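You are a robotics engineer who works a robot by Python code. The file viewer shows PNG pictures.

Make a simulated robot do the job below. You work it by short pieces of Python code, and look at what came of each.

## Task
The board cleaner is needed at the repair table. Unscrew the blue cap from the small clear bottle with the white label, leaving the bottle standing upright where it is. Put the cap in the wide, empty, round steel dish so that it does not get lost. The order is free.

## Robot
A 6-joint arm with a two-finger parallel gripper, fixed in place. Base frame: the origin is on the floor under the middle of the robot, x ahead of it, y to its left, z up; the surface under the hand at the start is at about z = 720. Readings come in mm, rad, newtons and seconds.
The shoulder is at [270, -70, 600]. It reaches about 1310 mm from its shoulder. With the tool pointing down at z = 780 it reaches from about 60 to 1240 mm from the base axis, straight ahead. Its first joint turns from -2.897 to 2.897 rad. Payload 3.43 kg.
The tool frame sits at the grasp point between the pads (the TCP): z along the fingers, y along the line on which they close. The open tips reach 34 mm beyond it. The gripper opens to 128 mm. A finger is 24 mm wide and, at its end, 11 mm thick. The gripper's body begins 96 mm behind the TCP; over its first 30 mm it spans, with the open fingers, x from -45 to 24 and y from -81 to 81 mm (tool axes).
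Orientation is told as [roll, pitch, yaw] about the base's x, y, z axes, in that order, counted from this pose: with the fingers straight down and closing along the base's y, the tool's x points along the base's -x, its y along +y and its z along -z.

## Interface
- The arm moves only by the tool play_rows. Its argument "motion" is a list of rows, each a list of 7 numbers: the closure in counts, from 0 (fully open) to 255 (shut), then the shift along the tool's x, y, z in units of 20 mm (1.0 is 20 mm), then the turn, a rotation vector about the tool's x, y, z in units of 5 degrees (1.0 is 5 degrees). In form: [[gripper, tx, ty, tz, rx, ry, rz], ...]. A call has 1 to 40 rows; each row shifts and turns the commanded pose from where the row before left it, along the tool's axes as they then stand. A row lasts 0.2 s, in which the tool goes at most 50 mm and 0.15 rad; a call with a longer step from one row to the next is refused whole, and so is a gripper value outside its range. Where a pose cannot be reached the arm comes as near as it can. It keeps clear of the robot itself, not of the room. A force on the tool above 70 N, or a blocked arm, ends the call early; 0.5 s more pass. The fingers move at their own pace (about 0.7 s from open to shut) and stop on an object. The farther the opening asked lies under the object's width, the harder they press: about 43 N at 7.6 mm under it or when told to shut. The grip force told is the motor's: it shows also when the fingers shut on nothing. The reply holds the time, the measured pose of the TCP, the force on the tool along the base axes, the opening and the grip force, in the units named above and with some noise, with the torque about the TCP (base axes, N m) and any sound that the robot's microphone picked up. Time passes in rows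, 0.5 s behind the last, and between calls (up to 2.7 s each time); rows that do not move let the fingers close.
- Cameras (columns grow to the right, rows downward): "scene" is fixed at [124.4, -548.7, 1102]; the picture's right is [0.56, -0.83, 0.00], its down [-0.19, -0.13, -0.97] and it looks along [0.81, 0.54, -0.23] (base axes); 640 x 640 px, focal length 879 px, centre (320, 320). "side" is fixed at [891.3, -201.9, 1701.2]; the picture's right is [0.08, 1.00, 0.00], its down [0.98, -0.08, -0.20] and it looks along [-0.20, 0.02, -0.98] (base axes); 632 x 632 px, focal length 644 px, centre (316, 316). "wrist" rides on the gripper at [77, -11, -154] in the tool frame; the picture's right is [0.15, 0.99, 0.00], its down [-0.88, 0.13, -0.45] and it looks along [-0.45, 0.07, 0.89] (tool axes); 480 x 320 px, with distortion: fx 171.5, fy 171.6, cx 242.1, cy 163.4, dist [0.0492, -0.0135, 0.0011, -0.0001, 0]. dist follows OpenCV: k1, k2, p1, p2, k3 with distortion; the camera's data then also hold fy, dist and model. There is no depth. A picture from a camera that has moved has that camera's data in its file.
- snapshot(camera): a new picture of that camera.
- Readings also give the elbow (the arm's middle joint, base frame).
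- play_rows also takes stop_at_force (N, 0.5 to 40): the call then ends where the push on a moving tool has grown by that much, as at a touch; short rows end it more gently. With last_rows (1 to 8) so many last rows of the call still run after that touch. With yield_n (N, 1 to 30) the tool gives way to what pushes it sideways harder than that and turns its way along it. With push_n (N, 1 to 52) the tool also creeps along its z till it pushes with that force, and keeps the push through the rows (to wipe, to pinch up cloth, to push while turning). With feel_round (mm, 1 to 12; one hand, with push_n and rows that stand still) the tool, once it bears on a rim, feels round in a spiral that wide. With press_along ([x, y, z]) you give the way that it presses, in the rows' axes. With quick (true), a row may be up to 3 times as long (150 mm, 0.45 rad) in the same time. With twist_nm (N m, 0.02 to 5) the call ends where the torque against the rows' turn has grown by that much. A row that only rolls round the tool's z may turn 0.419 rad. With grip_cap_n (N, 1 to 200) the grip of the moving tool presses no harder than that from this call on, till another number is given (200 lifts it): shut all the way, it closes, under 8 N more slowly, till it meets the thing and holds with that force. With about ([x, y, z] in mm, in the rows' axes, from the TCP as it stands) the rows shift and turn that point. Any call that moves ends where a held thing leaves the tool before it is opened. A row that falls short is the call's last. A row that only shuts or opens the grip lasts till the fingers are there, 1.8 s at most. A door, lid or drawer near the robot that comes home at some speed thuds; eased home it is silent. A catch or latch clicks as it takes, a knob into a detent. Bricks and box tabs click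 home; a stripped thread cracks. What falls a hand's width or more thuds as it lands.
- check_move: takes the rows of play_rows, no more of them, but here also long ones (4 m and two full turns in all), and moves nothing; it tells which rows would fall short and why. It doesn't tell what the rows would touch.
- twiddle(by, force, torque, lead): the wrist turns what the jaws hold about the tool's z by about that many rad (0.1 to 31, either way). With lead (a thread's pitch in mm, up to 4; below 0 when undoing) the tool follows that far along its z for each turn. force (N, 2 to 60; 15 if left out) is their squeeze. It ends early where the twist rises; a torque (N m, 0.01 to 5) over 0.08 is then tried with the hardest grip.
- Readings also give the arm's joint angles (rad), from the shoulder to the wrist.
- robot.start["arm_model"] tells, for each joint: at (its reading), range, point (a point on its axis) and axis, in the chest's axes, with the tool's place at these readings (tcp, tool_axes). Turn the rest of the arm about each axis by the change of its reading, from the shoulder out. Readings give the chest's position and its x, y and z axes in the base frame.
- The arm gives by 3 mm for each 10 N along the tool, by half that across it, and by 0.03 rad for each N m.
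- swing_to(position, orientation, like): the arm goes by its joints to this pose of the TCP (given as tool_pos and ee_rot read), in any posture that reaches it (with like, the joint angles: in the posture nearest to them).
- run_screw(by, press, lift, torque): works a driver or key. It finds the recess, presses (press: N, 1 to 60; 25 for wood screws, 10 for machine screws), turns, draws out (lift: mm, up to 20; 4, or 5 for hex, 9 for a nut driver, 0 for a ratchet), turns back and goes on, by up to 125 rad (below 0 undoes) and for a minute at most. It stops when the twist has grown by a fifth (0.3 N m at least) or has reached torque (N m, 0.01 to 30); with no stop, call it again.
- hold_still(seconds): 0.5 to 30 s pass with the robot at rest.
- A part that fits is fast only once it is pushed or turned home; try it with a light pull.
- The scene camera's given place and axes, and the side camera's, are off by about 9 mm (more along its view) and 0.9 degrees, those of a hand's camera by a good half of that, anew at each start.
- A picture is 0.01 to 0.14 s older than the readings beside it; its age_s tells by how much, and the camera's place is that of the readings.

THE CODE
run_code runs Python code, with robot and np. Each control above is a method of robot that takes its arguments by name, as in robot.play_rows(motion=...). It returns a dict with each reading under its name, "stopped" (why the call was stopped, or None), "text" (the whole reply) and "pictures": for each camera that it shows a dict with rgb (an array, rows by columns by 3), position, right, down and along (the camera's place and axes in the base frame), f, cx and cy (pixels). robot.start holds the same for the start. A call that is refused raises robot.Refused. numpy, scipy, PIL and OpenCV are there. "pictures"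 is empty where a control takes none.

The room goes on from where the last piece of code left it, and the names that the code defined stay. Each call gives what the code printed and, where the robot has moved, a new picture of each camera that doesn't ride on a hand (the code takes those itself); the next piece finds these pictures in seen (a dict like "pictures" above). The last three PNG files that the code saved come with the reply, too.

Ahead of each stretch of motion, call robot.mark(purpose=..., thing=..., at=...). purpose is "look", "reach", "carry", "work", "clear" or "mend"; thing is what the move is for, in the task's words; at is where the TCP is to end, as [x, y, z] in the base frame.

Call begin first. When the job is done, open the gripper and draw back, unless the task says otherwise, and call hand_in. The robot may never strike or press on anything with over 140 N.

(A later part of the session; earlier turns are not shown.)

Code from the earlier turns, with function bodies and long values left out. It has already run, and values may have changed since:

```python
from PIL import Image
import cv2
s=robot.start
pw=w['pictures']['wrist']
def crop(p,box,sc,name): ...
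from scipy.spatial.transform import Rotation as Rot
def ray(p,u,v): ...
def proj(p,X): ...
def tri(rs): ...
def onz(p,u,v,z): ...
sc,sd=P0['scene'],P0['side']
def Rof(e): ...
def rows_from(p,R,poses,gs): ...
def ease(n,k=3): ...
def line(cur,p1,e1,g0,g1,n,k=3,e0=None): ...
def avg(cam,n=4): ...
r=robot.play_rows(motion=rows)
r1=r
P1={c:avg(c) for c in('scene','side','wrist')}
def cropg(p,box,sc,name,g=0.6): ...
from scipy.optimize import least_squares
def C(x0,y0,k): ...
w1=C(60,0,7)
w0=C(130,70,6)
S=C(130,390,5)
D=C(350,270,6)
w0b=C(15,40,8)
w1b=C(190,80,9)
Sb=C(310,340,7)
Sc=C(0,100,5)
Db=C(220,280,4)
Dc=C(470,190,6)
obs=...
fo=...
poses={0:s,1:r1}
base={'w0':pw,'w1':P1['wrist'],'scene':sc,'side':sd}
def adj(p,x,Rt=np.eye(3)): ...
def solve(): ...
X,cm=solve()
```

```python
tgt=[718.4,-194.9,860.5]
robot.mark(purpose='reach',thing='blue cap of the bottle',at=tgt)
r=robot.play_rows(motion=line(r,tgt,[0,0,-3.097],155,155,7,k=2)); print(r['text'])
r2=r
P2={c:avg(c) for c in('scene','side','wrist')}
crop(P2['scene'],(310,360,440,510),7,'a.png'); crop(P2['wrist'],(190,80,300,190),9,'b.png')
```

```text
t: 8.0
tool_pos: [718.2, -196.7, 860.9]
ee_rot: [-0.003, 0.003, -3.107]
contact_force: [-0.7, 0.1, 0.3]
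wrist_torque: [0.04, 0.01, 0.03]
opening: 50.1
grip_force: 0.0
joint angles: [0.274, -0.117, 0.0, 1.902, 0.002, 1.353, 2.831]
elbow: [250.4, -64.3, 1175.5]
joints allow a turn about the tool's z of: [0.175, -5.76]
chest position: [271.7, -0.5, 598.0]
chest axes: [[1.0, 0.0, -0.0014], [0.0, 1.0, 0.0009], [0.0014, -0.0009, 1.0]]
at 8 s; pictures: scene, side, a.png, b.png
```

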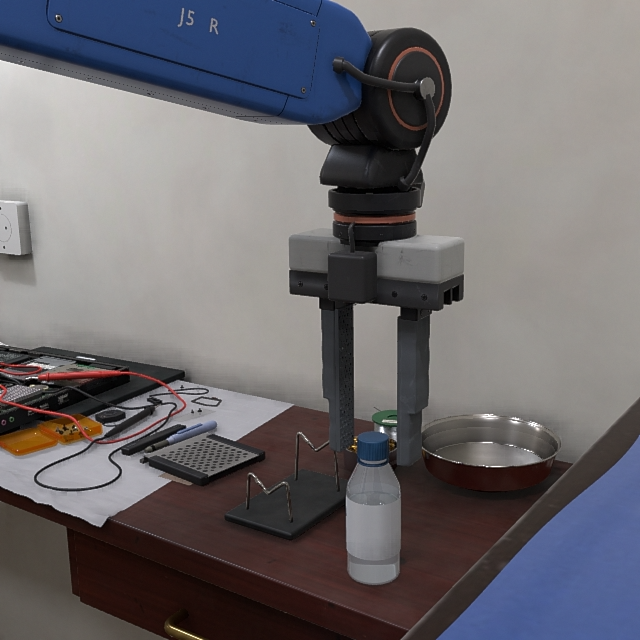

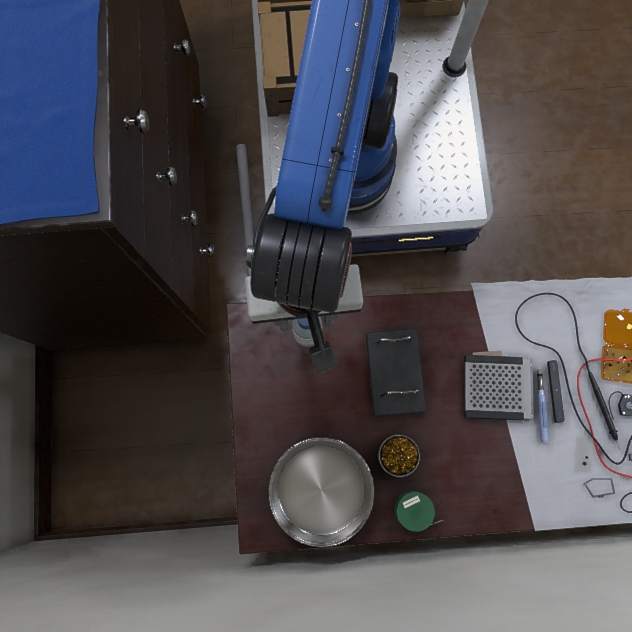

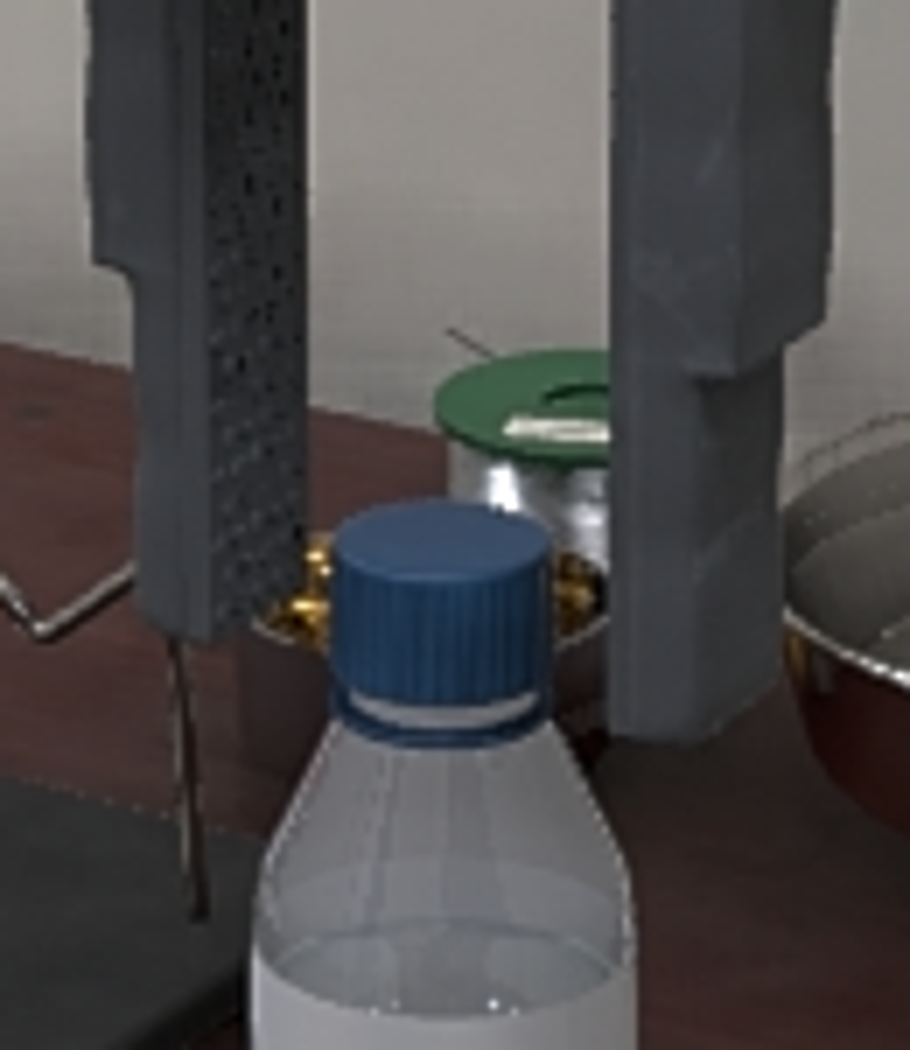

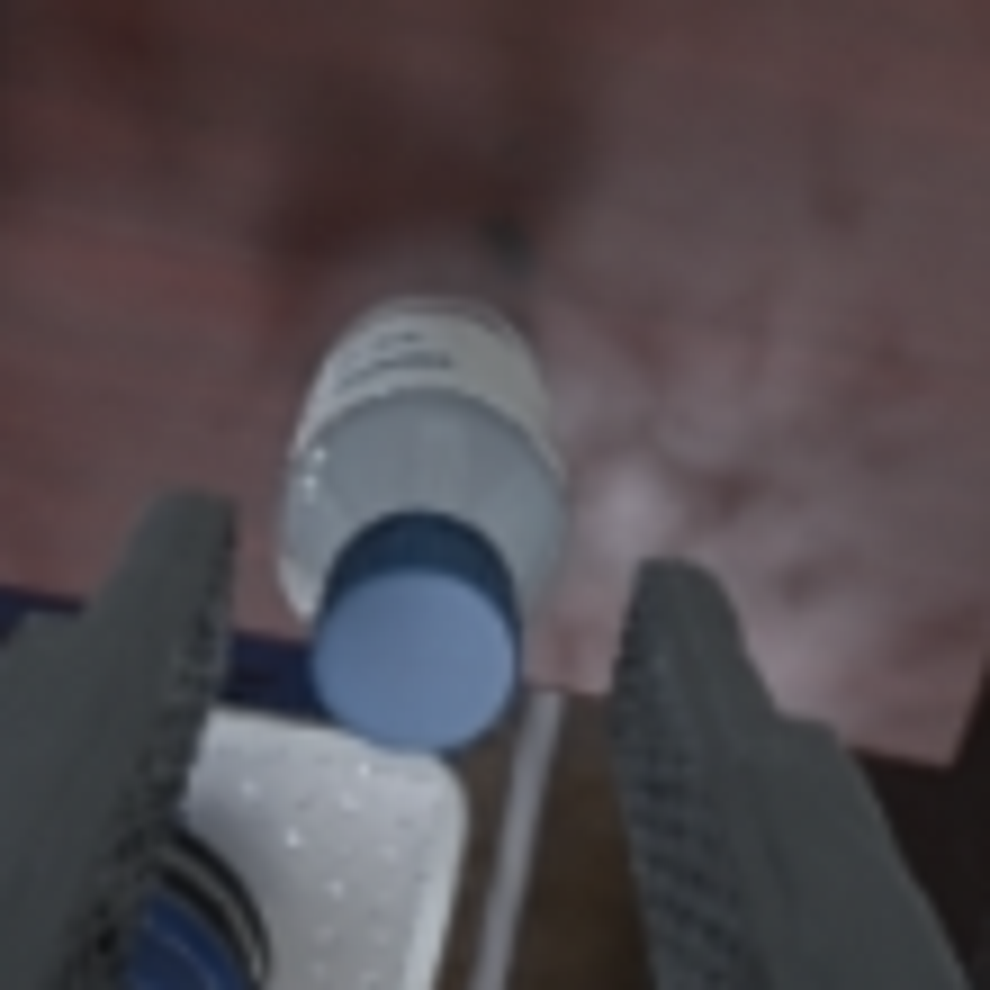

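```python
poses[2]=r2; base['w2']=P2['wrist']
Se=C(310,360,7)
obs['cap']['w2']=w1b(414,659); obs['tcorner']['w2']=w1b(950,768)
fo+=[('scene',2,(-12,-25.05,34),Se(210,645)),('scene',2,(-12,25.05,34),Se(608,735)),('scene',2,(12,-25.05,34),Se(305,586))]
X,cm=solve()
```

```text
[14.862 13.511 -6.563  0.018  0.005 -0.001  3.122  5.039  7.939  0.001  0.004  0.001 -3.282  4.402  1.151 -0.006  0.003 -0.005 -0.031  0.    -0.002
  0.     0.002 -0.002 -0.001 -0.003 -0.     0.001]
[ 0.2 -0.1 -0.1 -0.  -0.6 -0.1 -0.3  0.9  0.6  0.3  0.2  0.2  1.2  0.9  0.4 -0.4  0.1 -0.4 -0.1  0.2  0.2  0.   0.2 -0.1  0.4  0.2  0.2  0.  -0.4
  0.2 -0.3 -0.2  0.2  0.6  0.6 -0.3 -0.3 -0.1 -0.6 -0.2 -0.9 -0.7 -1.4  0.3  1.2  0.3  0.7  0.3 -0.4 -0.2 -1.6 -0.6 -0.7 -0.2 -0.   0.2 -0.3 -0.5
 -0.2 -0.7  0.2  0.1 -0.4  0.2  0.3  0.1 -0.2 -0.  -0.2  0.1 -0.1 -0.  -0.1  0.   1.5  1.   0.6  0.4 -3.4  0.4  1.5  0.  -0.1  0.1 -1.2 -0.6  1.6
 -0.1 -1.5 -0.4  0.2  0.8 -1.1 -0.2  2.5 -1.2  2.1  0.4 -1.5 -1.6  3.1 -1.1  2.5  2.3 -1.1  1.5  0.4 -0.1  0.5  0.8  1.3  0.1  0.3  0.1 -0.9  1.3
  0.3 -0.9  0.5 -0.7 -0.3  0.1 -0.8  0.   1.2 -1.  -0.4 -1.5 -0.   0.6]
cap [ 718.7 -194.7  840.3] [0.4 0.4 0.3]
tcorner [ 662.3 -318.5  718.4] [0.9 1.3 1.8]
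paper [658.8  69.3 716.5] [0.8 0.8 1.6]
tape1 [769.7  57.5 720.9] [0.7 0.8 0.9]
hole [792.3  54.8 729.8] [0.7 0.8 1. ]
f1 [745.8 -90.7 728. ] [0.6 0.7 0.8]
f2 [746.  -38.6 727.7] [0.6 0.6 0.8]
f3 [825.5 -91.6 728.5] [0.7 0.7 1. ]
f4 [824.7 -40.  728.9] [0.8 0.9 1.1]
spool [997.4 -60.6 747.4] [1.2 1.2 1.6]
pback [1038.9  114.1  720.9] [1.5 1.6 2. ]
at 8 s; pictures: none, as the robot has not moved
```

```python
tgt=[718.4,-195.4,861.3]
robot.mark(purpose='reach',thing='blue cap of the bottle',at=tgt)
rows=line(r,tgt,[0,0,-3.107],155,200,3,k=0)+[[255,0,0,0,0,0,0]]*2
r=robot.play_rows(motion=rows); print(r['text'])
def look():
    P={c:avg(c,3) for c in('scene','wrist')}
    crop(P['scene'],(300,400,450,600),5,'a.png'); crop(P['wrist'],(190,80,300,190),8,'b.png'); return P
P3=look()
```

```text
t: 9.2
tool_pos: [718.6, -195.0, 859.1]
ee_rot: [0.004, 0.004, -3.107]
contact_force: [0.5, 0.4, 0.2]
mean force: [0.01, -0.25, 0.66]
wrist_torque: [-0.02, 0.04, 0.02]
opening: 24.4
grip_force: 42.9
joint angles: [0.269, -0.117, 0.0, 1.904, -0.002, 1.349, 2.838]
elbow: [249.1, -64.9, 1173.8]
joints allow a turn about the tool's z of: [0.175, -5.76]
chest position: [271.7, -0.5, 598.0]
chest axes: [[1.0, 0.0, -0.0014], [0.0, 1.0, 0.0009], [0.0014, -0.0009, 1.0]]
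at 9 s; pictures: scene, side, a.png, b.png
```

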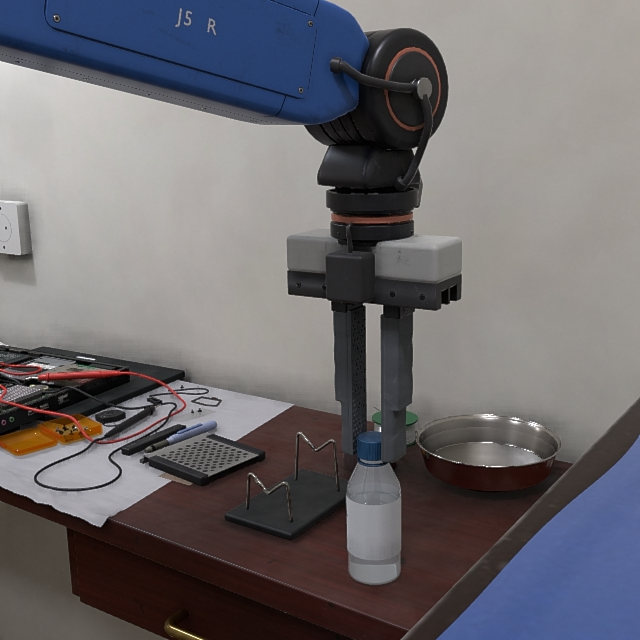

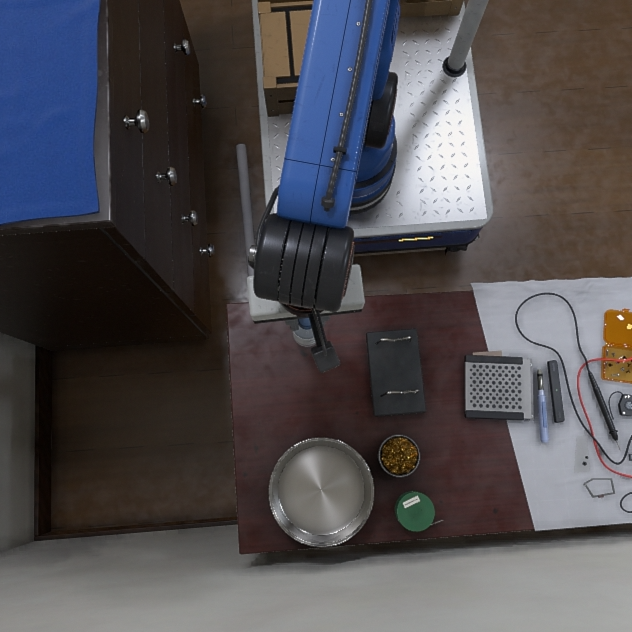

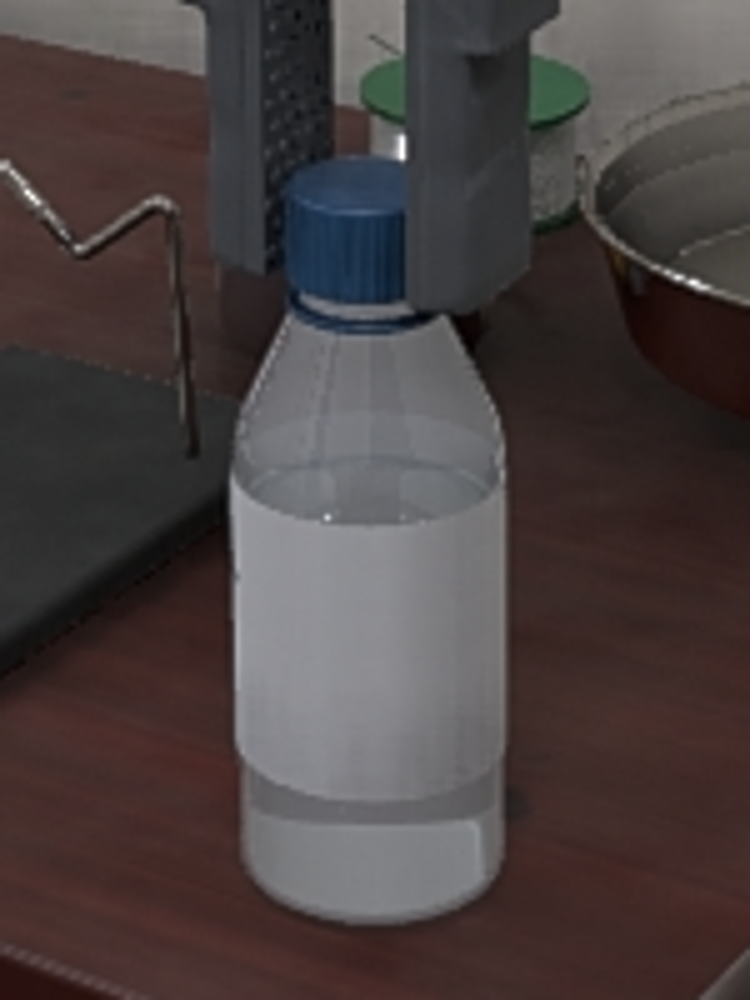

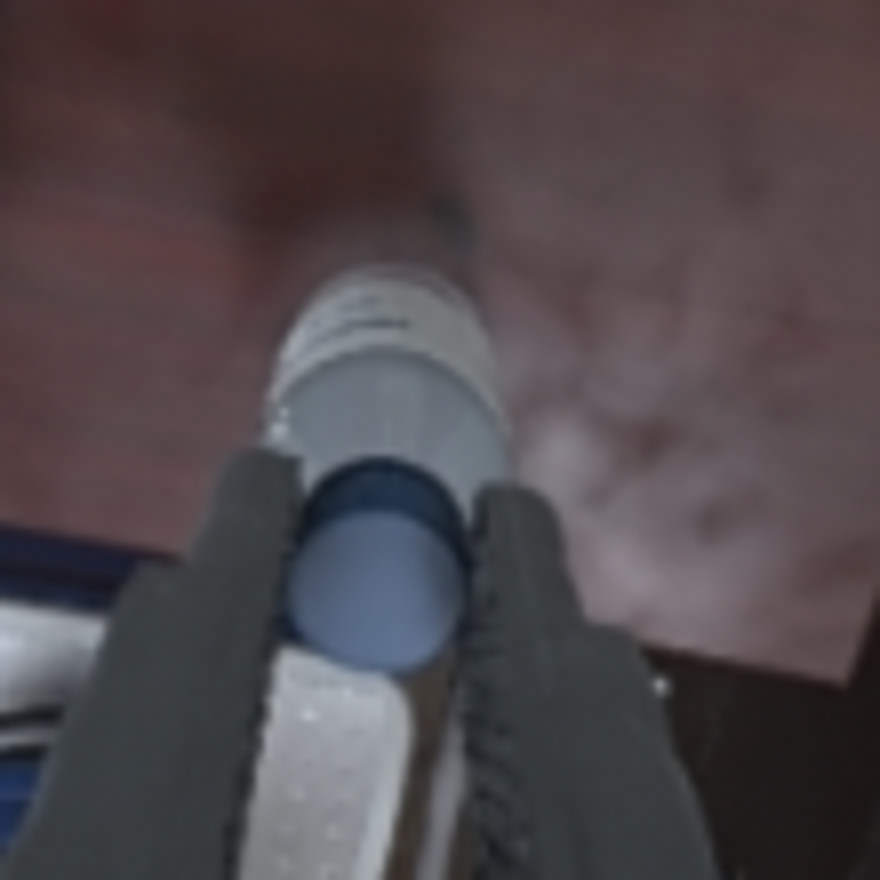

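```python
robot.mark(purpose='work',thing='blue cap of the bottle',at=[718.6,-195,859])
rows=[[255,0,0,0,0,0,0]]*7+[[255,0,0,0,0,0,-a] for a in(0.4,0.7,0.9,1,1)]
r=robot.play_rows(motion=rows,push_n=38); print(r['text'])
P4=look()
```

```text
t: 12.0
tool_pos: [719.0, -194.7, 858.6]
ee_rot: [0.008, 0.003, -2.765]
contact_force: [-1.6, 0.4, 40.4]
wrist_torque: [0.03, 0.14, -0.24]
opening: 24.4
grip_force: 43.0
joint angles: [0.267, -0.115, 0.0, 1.906, -0.005, 1.344, 2.499]
elbow: [250.1, -64.8, 1173.6]
joints allow a turn about the tool's z of: [0.524, -5.411]
chest position: [270.8, -0.5, 597.9]
chest axes: [[1.0, 0.0, -0.0002], [0.0, 1.0, 0.0004], [0.0002, -0.0004, 1.0]]
at 12 s; pictures: scene, side, a.png, b.png
```

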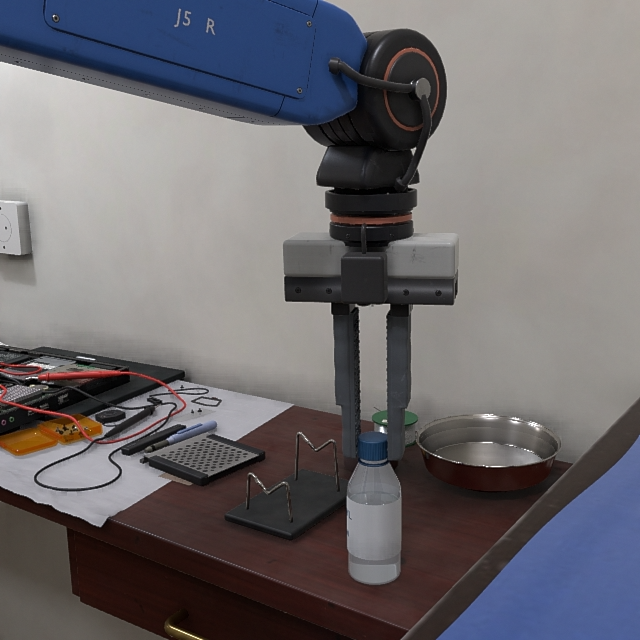

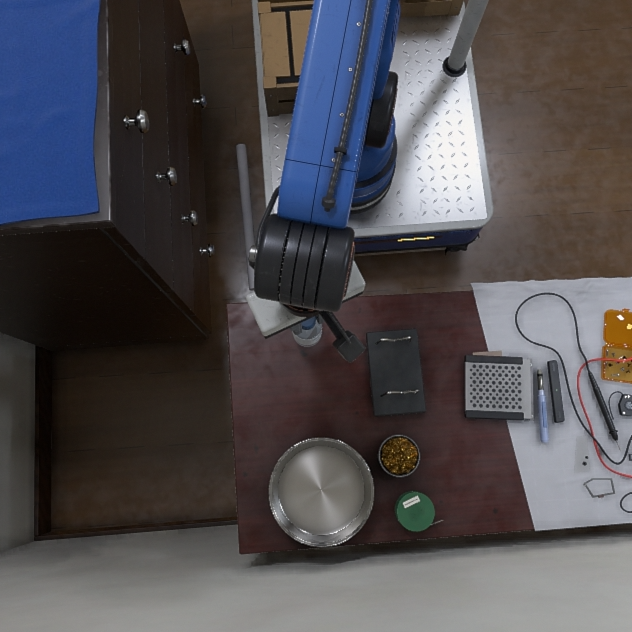

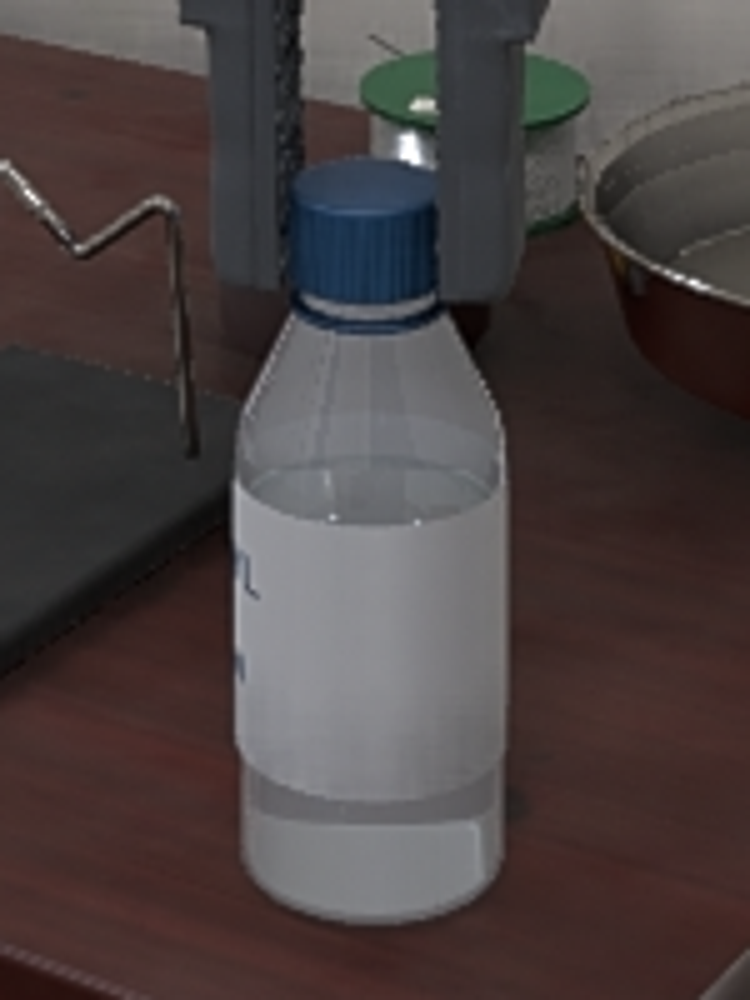

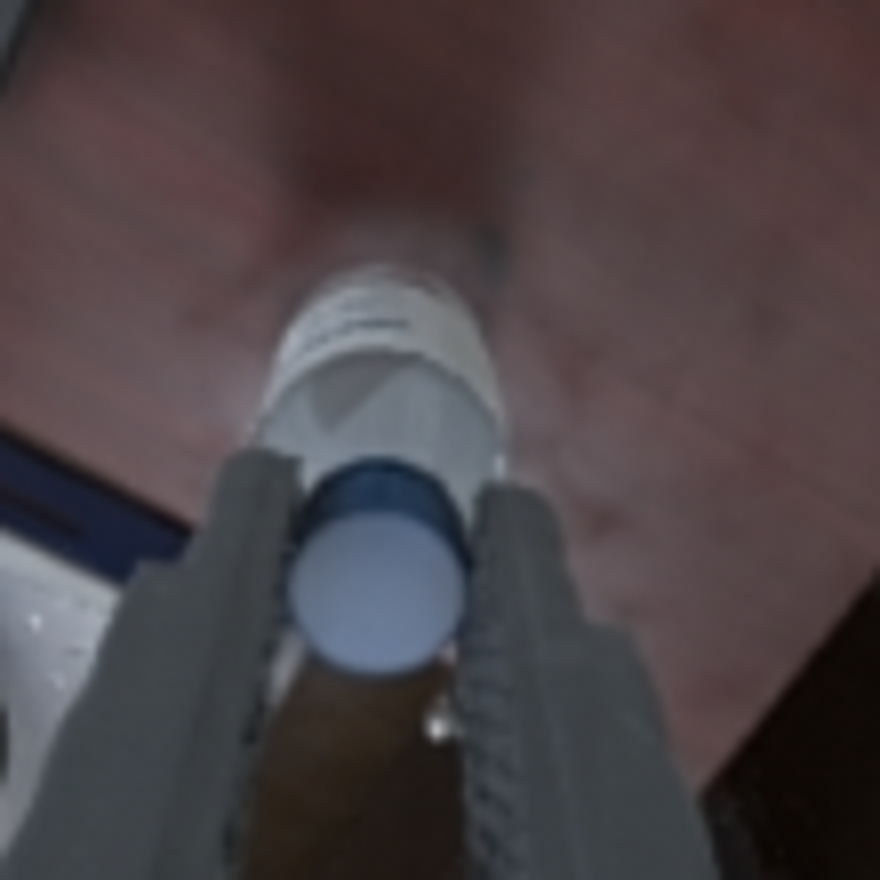

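```python
robot.mark(purpose='work',thing='blue cap of the bottle',at=[718.8,-194.8,858.5])
rows=[[255,0,0,0,0,0,0]]*5+[[255,0,0,0,0,0,-a] for a in(0.5,0.6,0.5)]
r=robot.play_rows(motion=rows,push_n=52); print(r['text'])
P5=look()
```

```text
t: 14.0
tool_pos: [719.5, -193.9, 856.8]
ee_rot: [0.01, 0.006, -2.628]
contact_force: [1.1, 0.4, 47.7]
wrist_torque: [0.04, 0.02, -0.35]
opening: 24.6
grip_force: 42.5
joint angles: [0.269, -0.117, 0.0, 1.913, -0.003, 1.335, 2.361]
elbow: [250.1, -64.8, 1173.6]
joints allow a turn about the tool's z of: [0.524, -5.236]
chest position: [270.7, -0.5, 598.0]
chest axes: [[1.0, 0.0, 0.0], [0.0, 1.0, 0.0003], [0.0, -0.0003, 1.0]]
at 14 s; pictures: scene, side, a.png, b.png
```

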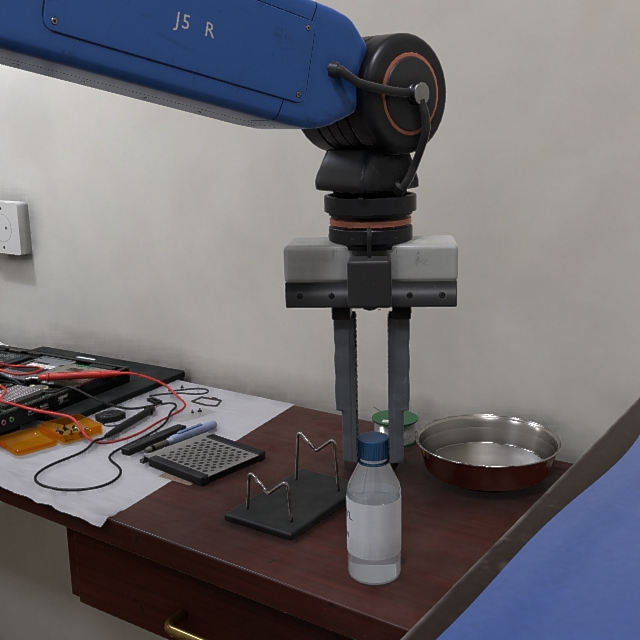

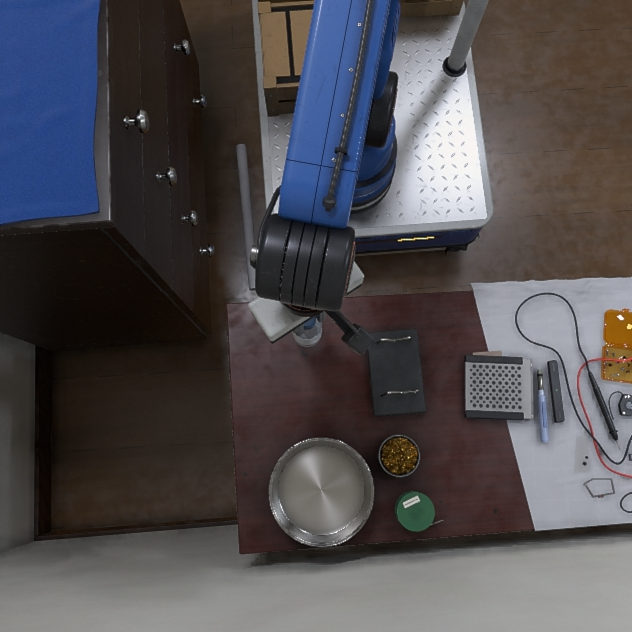

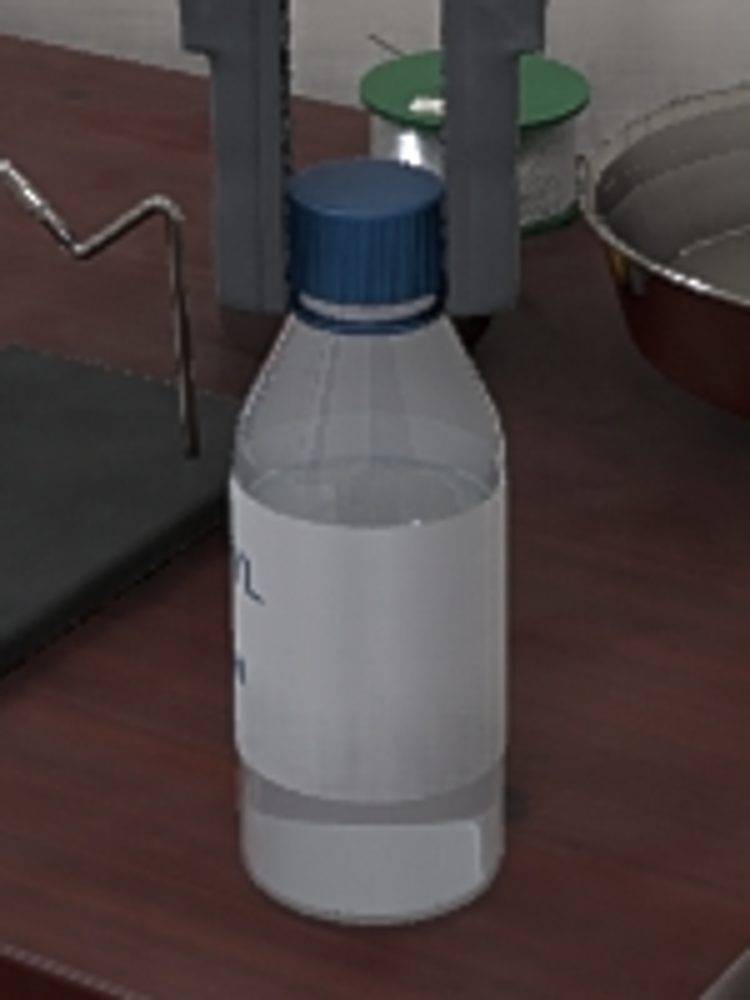

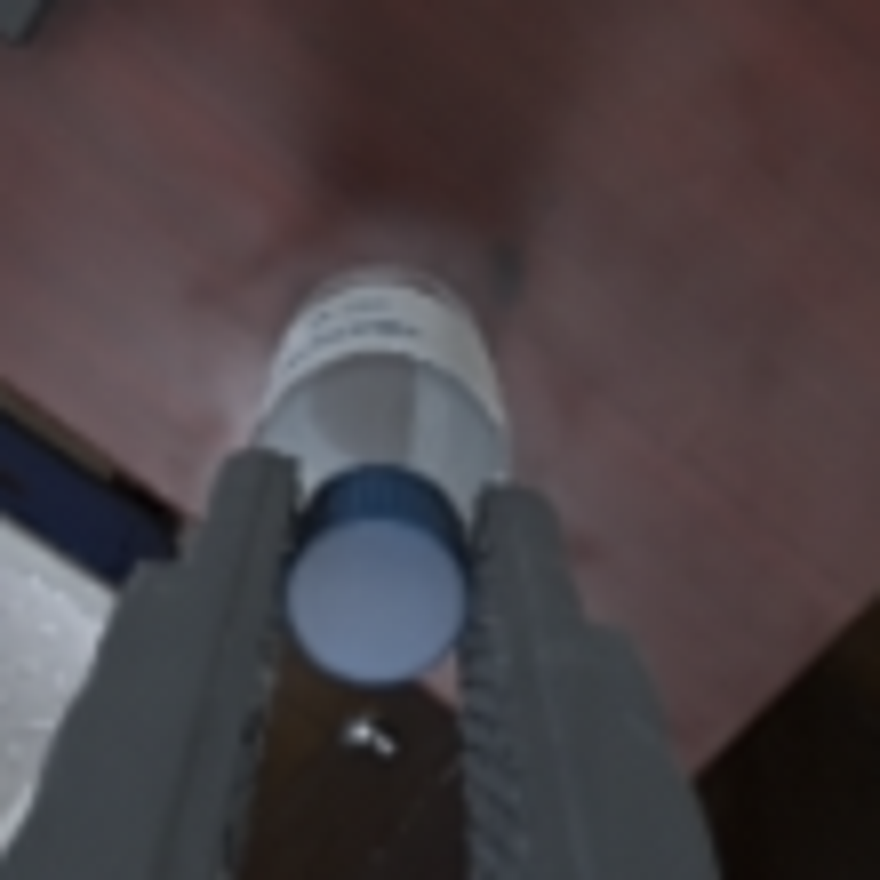

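```python
import matplotlib; matplotlib.use('Agg')
import matplotlib.pyplot as plt
```

```text
Traceback (most recent call last):
  File "code13", line 2, in <module>
    import matplotlib; matplotlib.use('Agg')
    ^^^^^^^^^^^^^^^^^
ModuleNotFoundError: No module named 'matplotlib'
at 14 s; pictures: none, as the robot has not moved
```

```python
from scipy.ndimage import map_coordinates
P5['scene']=avg('scene',8)
ims=[]
for P in (P2,P3,P4,P5):
    a=P['scene']['rgb'][428:472,350:396].astype(float)
    a=np.clip(a*2.2,0,255).astype(np.uint8)
    ims.append(cv2.resize(a,None,fx=12,fy=12,interpolation=cv2.INTER_CUBIC))
Image.fromarray(np.vstack([np.hstack(ims[:2]),np.hstack(ims[2:])])).save('a.png')
ims=[cv2.resize(P['scene']['rgb'][495:550,340:370],None,fx=10,fy=10,interpolation=cv2.INTER_CUBIC) for P in (P2,P3,P4,P5)]
Image.fromarray(np.hstack(ims)).save('b.png')
for P in (P2,P3,P4,P5):
    print(P['scene']['rgb'][446:457,355:392,2].mean(0).round().astype(int))
```

```text
[43 54 54 65 71 76 76 80 77 81 79 79 77 77 70 75 80 72 73 76 69 72 65 66 68 59 64 52 58 54 44 45 44 35 40 28 22]
[29 38 61 69 71 76 77 81 77 82 78 78 76 77 70 74 79 70 71 75 61 65 53 54 53 39 69 66 63 68 67 64 65 64 64 64 63]
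[50 38 43 46 55 65 71 71 72 77 76 78 82 76 79 75 80 78 73 78 71 74 77 65 70 60 65 52 47 52 42 32 48 66 61 61 61]
[61 51 38 32 38 42 48 58 57 69 71 74 77 75 75 79 76 82 74 70 76 69 75 69 67 73 65 60 50 56 40 44 32 30 49 67 63]
at 14 s; pictures: a.png, b.png
```

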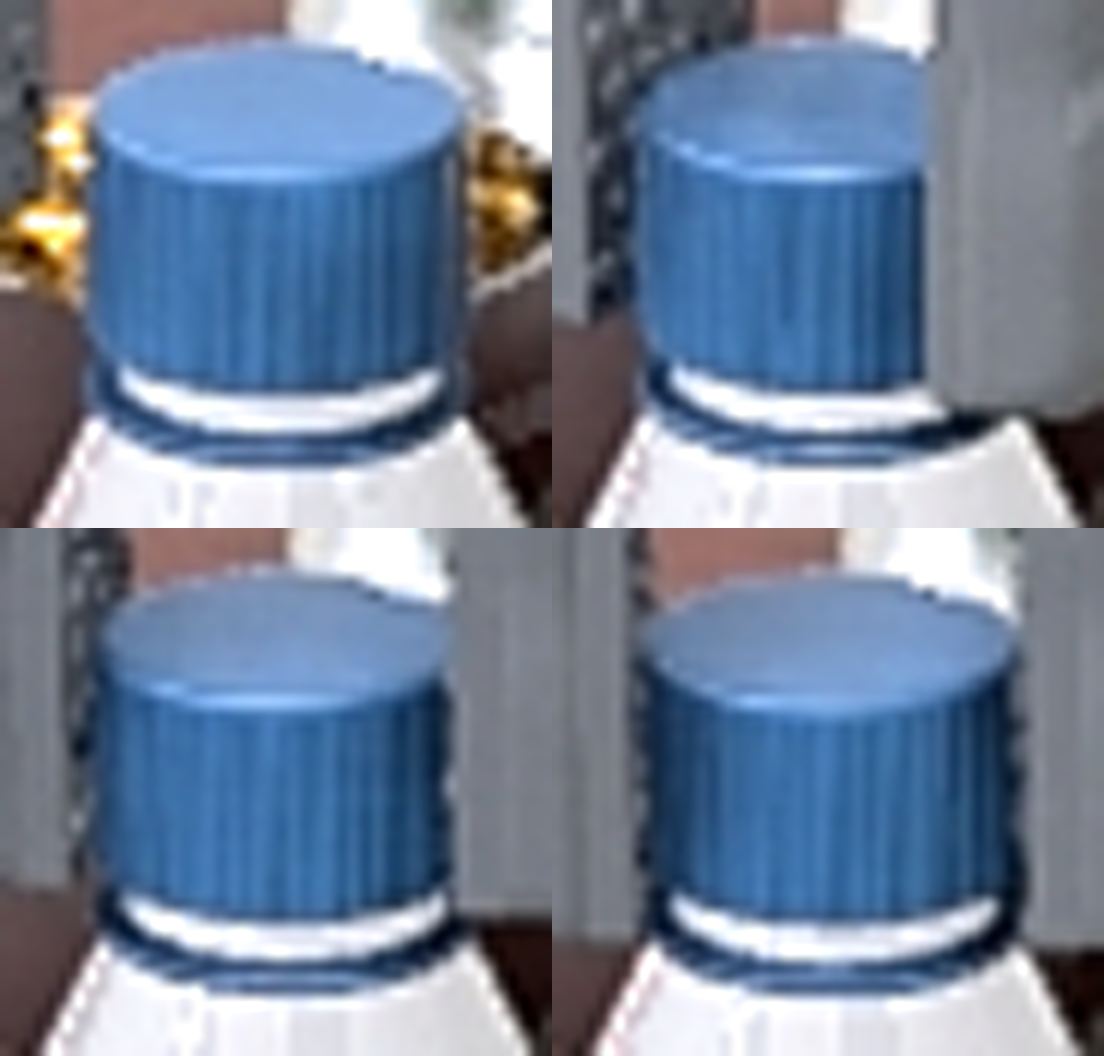

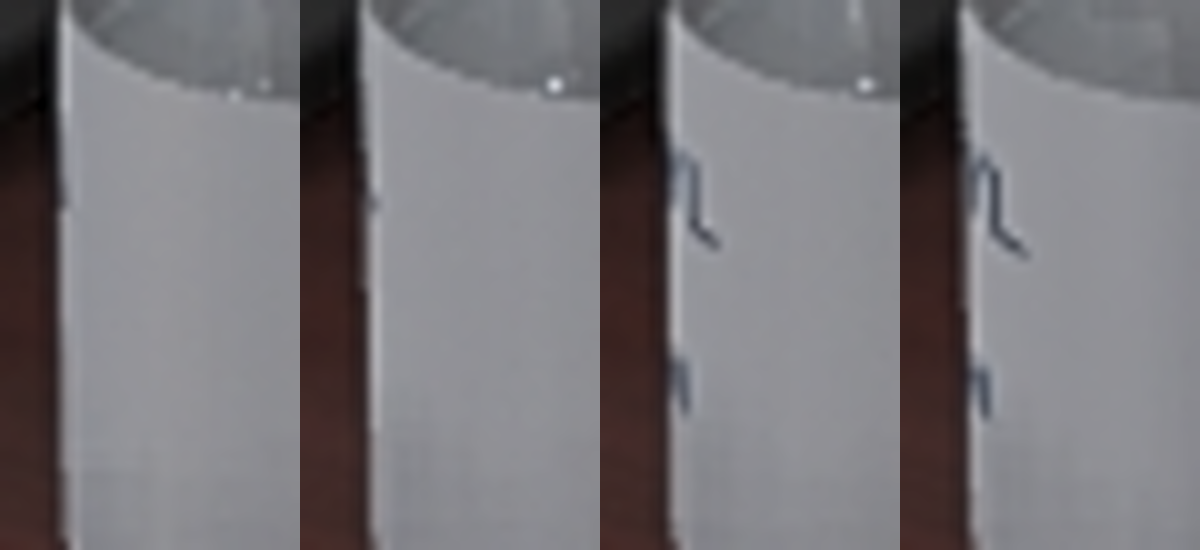

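```python
cs=cm['scene']
def edge(prof):
    g=np.abs(np.diff(prof)); i=g.argmax(); lo=max(i-1,0); w=g[lo:i+2]; return (w*np.arange(lo,lo+len(w))).sum()/w.sum()+1
def centres(P):
    im=P['scene']['rgb'].astype(float)[:,:,2]
    out=[]
    for rows_ in (range(497,508),range(540,550),range(560,568)):
        L=np.mean([340+edge(im[v,340:353]) for v in rows_]);R=np.mean([395+edge(im[v,395:408]) for v in rows_])
        out.append(((L+R)/2,R-L))
    return np.array(out)
for P in (P2,P3,P4,P5):
    c=centres(P); 
    cc=np.polyval(np.polyfit([502,545,564],c[:,0],1),447)
    prof=P['scene']['rgb'][446:457,:,:].astype(float).mean((0,2))
    u=np.arange(364,380); th=np.arcsin((u+.5-cc)/15.7); y=prof[u]-np.polyval(np.polyfit(u-372,prof[u],3),u-372)
    o=[]
    for N in(30,32,34,36,38,40):
        z=(y*np.exp(1j*N*th)).sum(); o.append((N,round(abs(z),1),round(np.degrees(np.angle(z))/N,1)))
    print(c.round(2).tolist(),round(cc,2),[tuple(map(float,a)) for a in o])
```

```text
[[373.38, 55.05], [373.57, 54.27], [373.52, 52.13]] 373.24 [(30.0, 9.7, 3.8), (32.0, 14.3, 3.1), (34.0, 18.1, 2.9), (36.0, 19.9, 2.9), (38.0, 18.1, 2.7), (40.0, 12.4, 2.6)]
[[373.67, 55.16], [374.15, 54.18], [374.51, 52.27]] 372.92 [(30.0, 10.1, 4.5), (32.0, 17.0, 4.0), (34.0, 22.0, 4.0), (36.0, 25.1, 4.2), (38.0, 24.4, 4.2), (40.0, 18.3, 4.2)]
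[[374.09, 54.8], [374.19, 54.18], [373.94, 51.09]] 374.22 [(30.0, 10.5, -1.1), (32.0, 8.7, 0.1), (34.0, 14.3, 1.3), (36.0, 22.4, 1.5), (38.0, 25.5, 1.4), (40.0, 21.9, 1.3)]
[[373.7, 55.06], [374.12, 54.22], [374.54, 52.21]] 372.96 [(30.0, 1.5, -2.3), (32.0, 6.9, -1.6), (34.0, 13.0, -1.5), (36.0, 17.1, -1.3), (38.0, 18.2, -1.1), (40.0, 17.2, -0.8)]
at 14 s; pictures: none, as the robot has not moved
```

```python
def cross(prof,lo,hi):
    t=(lo+hi)/2
    i=np.argmax(prof>t); return i-1+(t-prof[i-1])/(prof[i]-prof[i-1])+.5
def cen(P,rows_):
    im=P['scene']['rgb'].astype(float)[:,:,1];o=[]
    for v in rows_:
        L=343+cross(im[v,343:374],45,95);R=408-cross(im[v,374:408][::-1],35,95);o.append(((L+R)/2,(R-L)/2))
    return np.mean(o,0)
un=[]
for P in (P1,P2,P3,P4,P5):
    c1=cen(P,range(468,482));c2=cen(P,range(500,512));c3=cen(P,range(540,552))
    cc=c1[0]-(c3[0]-c1[0])*(475-447)/(546-475)
    prof=P['scene']['rgb'][446:457,:,:].astype(float).mean((0,2))
    u=np.arange(365,380 if P is P3 else 383); th=np.arcsin((u+.5-cc)/15.9)
    A=np.c_[np.cos(36*th),np.sin(36*th),np.vander(u-372.,4)]; k=np.linalg.lstsq(A,prof[u],rcond=None)[0]
    cl=c2[0]*.7+c3[0]*.3
    T=np.radians(np.arange(-78,-35,.25)); V=np.arange(500,520,.25)
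    uu=cl+27.3*np.sin(T)[None]/(1-.03*np.cos(T))[None]+0*V[:,None]; vv=V[:,None]+12.3*np.cos(T)[None]
    un.append(map_coordinates(P['scene']['rgb'].astype(float).mean(2),[vv-.5,uu-.5],order=3))
    print(c1.round(2),c2.round(2),c3.round(2),round(cc,2),'rib phase',round(np.degrees(np.arctan2(k[1],k[0]))/36,2))
m=cv2.matchTemplate(un[4].astype(np.float32),un[3][6:-6,20:120].astype(np.float32),cv2.TM_CCOEFF_NORMED)
i=np.unravel_index(m.argmax(),m.shape);print((i[0]-6)*.25,(i[1]-20)*.25,m.max())
```

```text
[373.34  21.95] [373.44  27.71] [373.49  27.28] 373.28 rib phase 2.28
[373.35  21.96] [373.43  27.7 ] [373.48  27.27] 373.29 rib phase 2.26
[373.55  22.14] [373.78  27.7 ] [374.13  27.18] 373.33 rib phase 2.34
[373.93  22.06] [374.19  27.66] [374.17  27.15] 373.84 rib phase 1.79
[373.72  21.96] [373.83  27.66] [374.12  27.19] 373.57 rib phase -3.51
0.0 1.75 0.94884986
at 14 s; pictures: none, as the robot has not moved
```

```python
def rib(P,lo=365,hi=383):
    c1=cen(P,range(468,482));c3=cen(P,range(540,552))
    cc=c1[0]-(c3[0]-c1[0])*28/71
    prof=P['scene']['rgb'][446:457,:,:].astype(float).mean((0,2))
    u=np.arange(lo,hi); th=np.arcsin((u+.5-cc)/15.9)
    A=np.c_[np.cos(36*th),np.sin(36*th),np.vander(u-372.,4)]; k=np.linalg.lstsq(A,prof[u],rcond=None)[0]
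    return round(np.degrees(np.arctan2(k[1],k[0]))/36,2)
def unw(P):
    cl=cen(P,range(488,496))[0]*.6+cen(P,range(548,554))[0]*.4
    T=np.radians(np.arange(-88,60,.25)); V=np.arange(500,520,.25)
    uu=cl+27.3*np.sin(T)[None]/(1-.03*np.cos(T))[None]+0*V[:,None]; vv=V[:,None]+12.3*np.cos(T)[None]
    return map_coordinates(P['scene']['rgb'].astype(float).mean(2),[vv-.5,uu-.5],order=3).astype(np.float32)
tpl=unw(P4)[6:-6,68:160]
def lab(P):
    m=cv2.matchTemplate(unw(P),tpl,cv2.TM_CCOEFF_NORMED);i=np.unravel_index(m.argmax(),m.shape);return 19.5+(i[1]-68)*.25,round(float(m.max()),2)
robot.mark(purpose='work',thing='blue cap of the bottle',at=[719,-194.5,857])
rows=[[255,0,0,0,0,0,-0.35]]*6
r=robot.play_rows(motion=rows,push_n=48); print(r['text'])
P6=look(); print(rib(P5),lab(P5),rib(P6),lab(P6))
```

```text
t: 15.5
tool_pos: [719.0, -193.9, 857.0]
ee_rot: [0.009, 0.006, -2.45]
contact_force: [1.6, 1.0, 46.9]
wrist_torque: [0.05, -0.02, -0.36]
opening: 24.2
grip_force: 43.3
joint angles: [0.271, -0.117, 0.0, 1.913, 0.0, 1.335, 2.178]
elbow: [250.1, -64.8, 1173.6]
joints allow a turn about the tool's z of: [0.698, -5.061]
chest position: [270.7, -0.5, 598.0]
chest axes: [[1.0, 0.0, -0.0001], [0.0, 1.0, 0.0003], [0.0001, -0.0003, 1.0]]
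-3.51 (np.float64(20.75), 0.95) -4.29 (np.float64(30.25), 0.92)
at 15 s; pictures: scene, side, a.png, b.png
```

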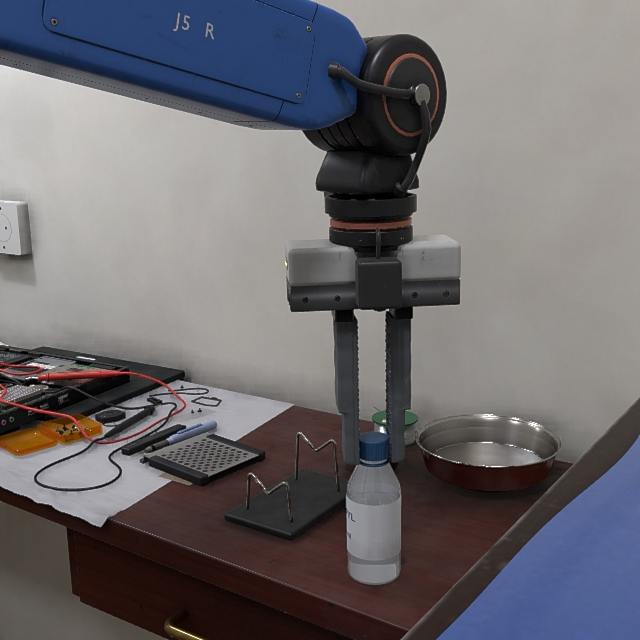

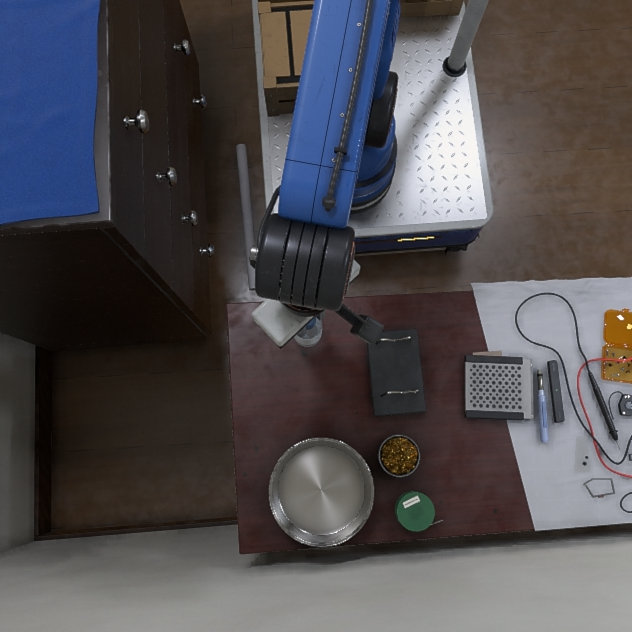

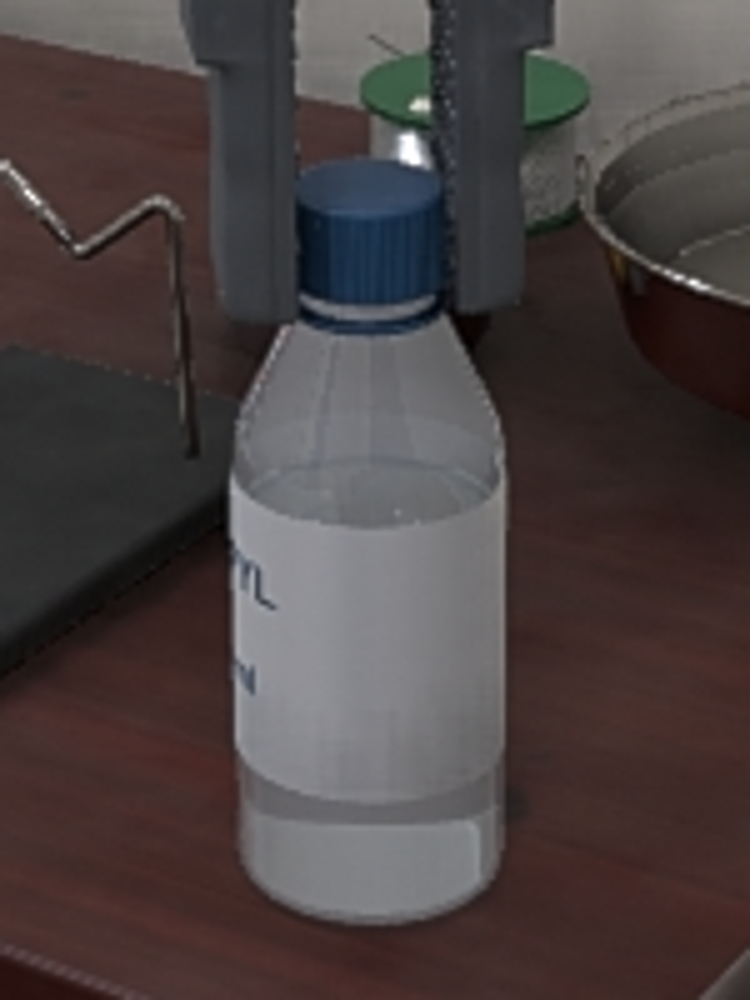

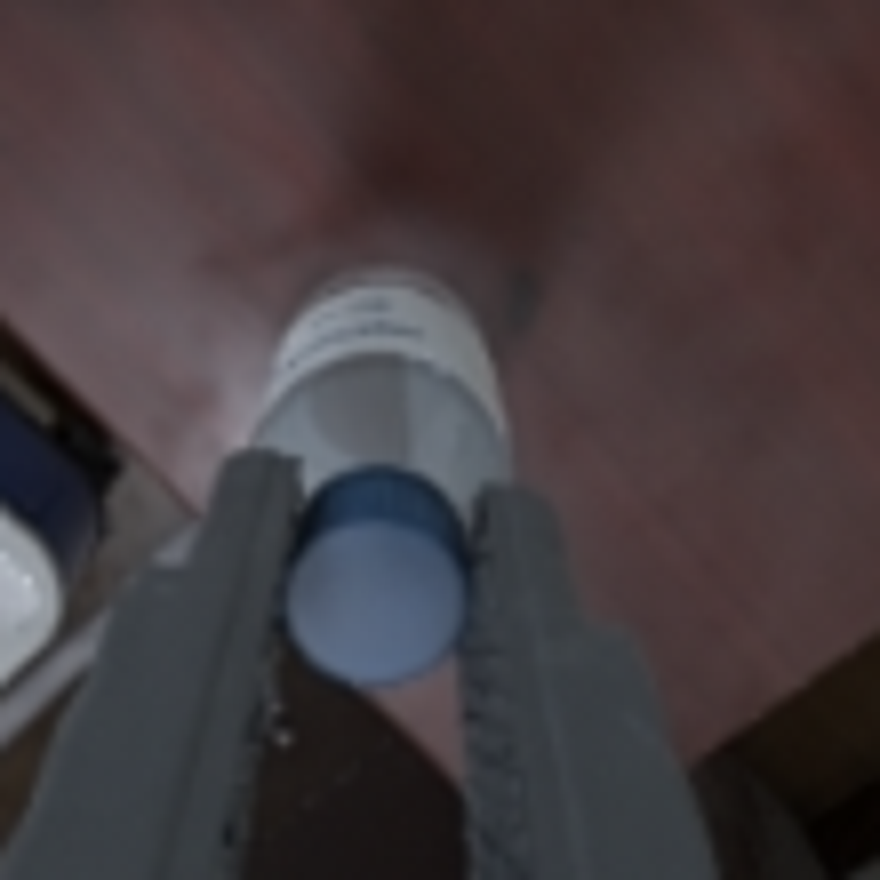

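```python
robot.mark(purpose='mend',thing='bottle: turn it back to how it stood',at=[718.7,-194.7,857])
rows=[[255,0,0,0,0,0,0]]*3+[[255,0,0,0,0,0,float(a)] for a in np.diff(np.r_[0,ease(7,2)])*7.2]
r=robot.play_rows(motion=rows,push_n=2); print(r['text'])
P7=look()
```

```text
t: 17.9
tool_pos: [719.5, -194.8, 857.1]
ee_rot: [0.0, 0.004, -3.059]
contact_force: [0.0, 0.0, 2.8]
wrist_torque: [-0.03, -0.05, 0.04]
opening: 24.2
grip_force: 43.5
joint angles: [0.271, -0.115, 0.0, 1.909, 0.002, 1.342, 2.789]
elbow: [250.1, -64.8, 1173.6]
joints allow a turn about the tool's z of: [0.175, -5.76]
chest position: [271.0, 0.6, 600.1]
chest axes: [[1.0, 0.0, -0.0013], [0.0, 1.0, 0.0009], [0.0013, -0.0009, 1.0]]
at 18 s; pictures: scene, side, a.png, b.png
```

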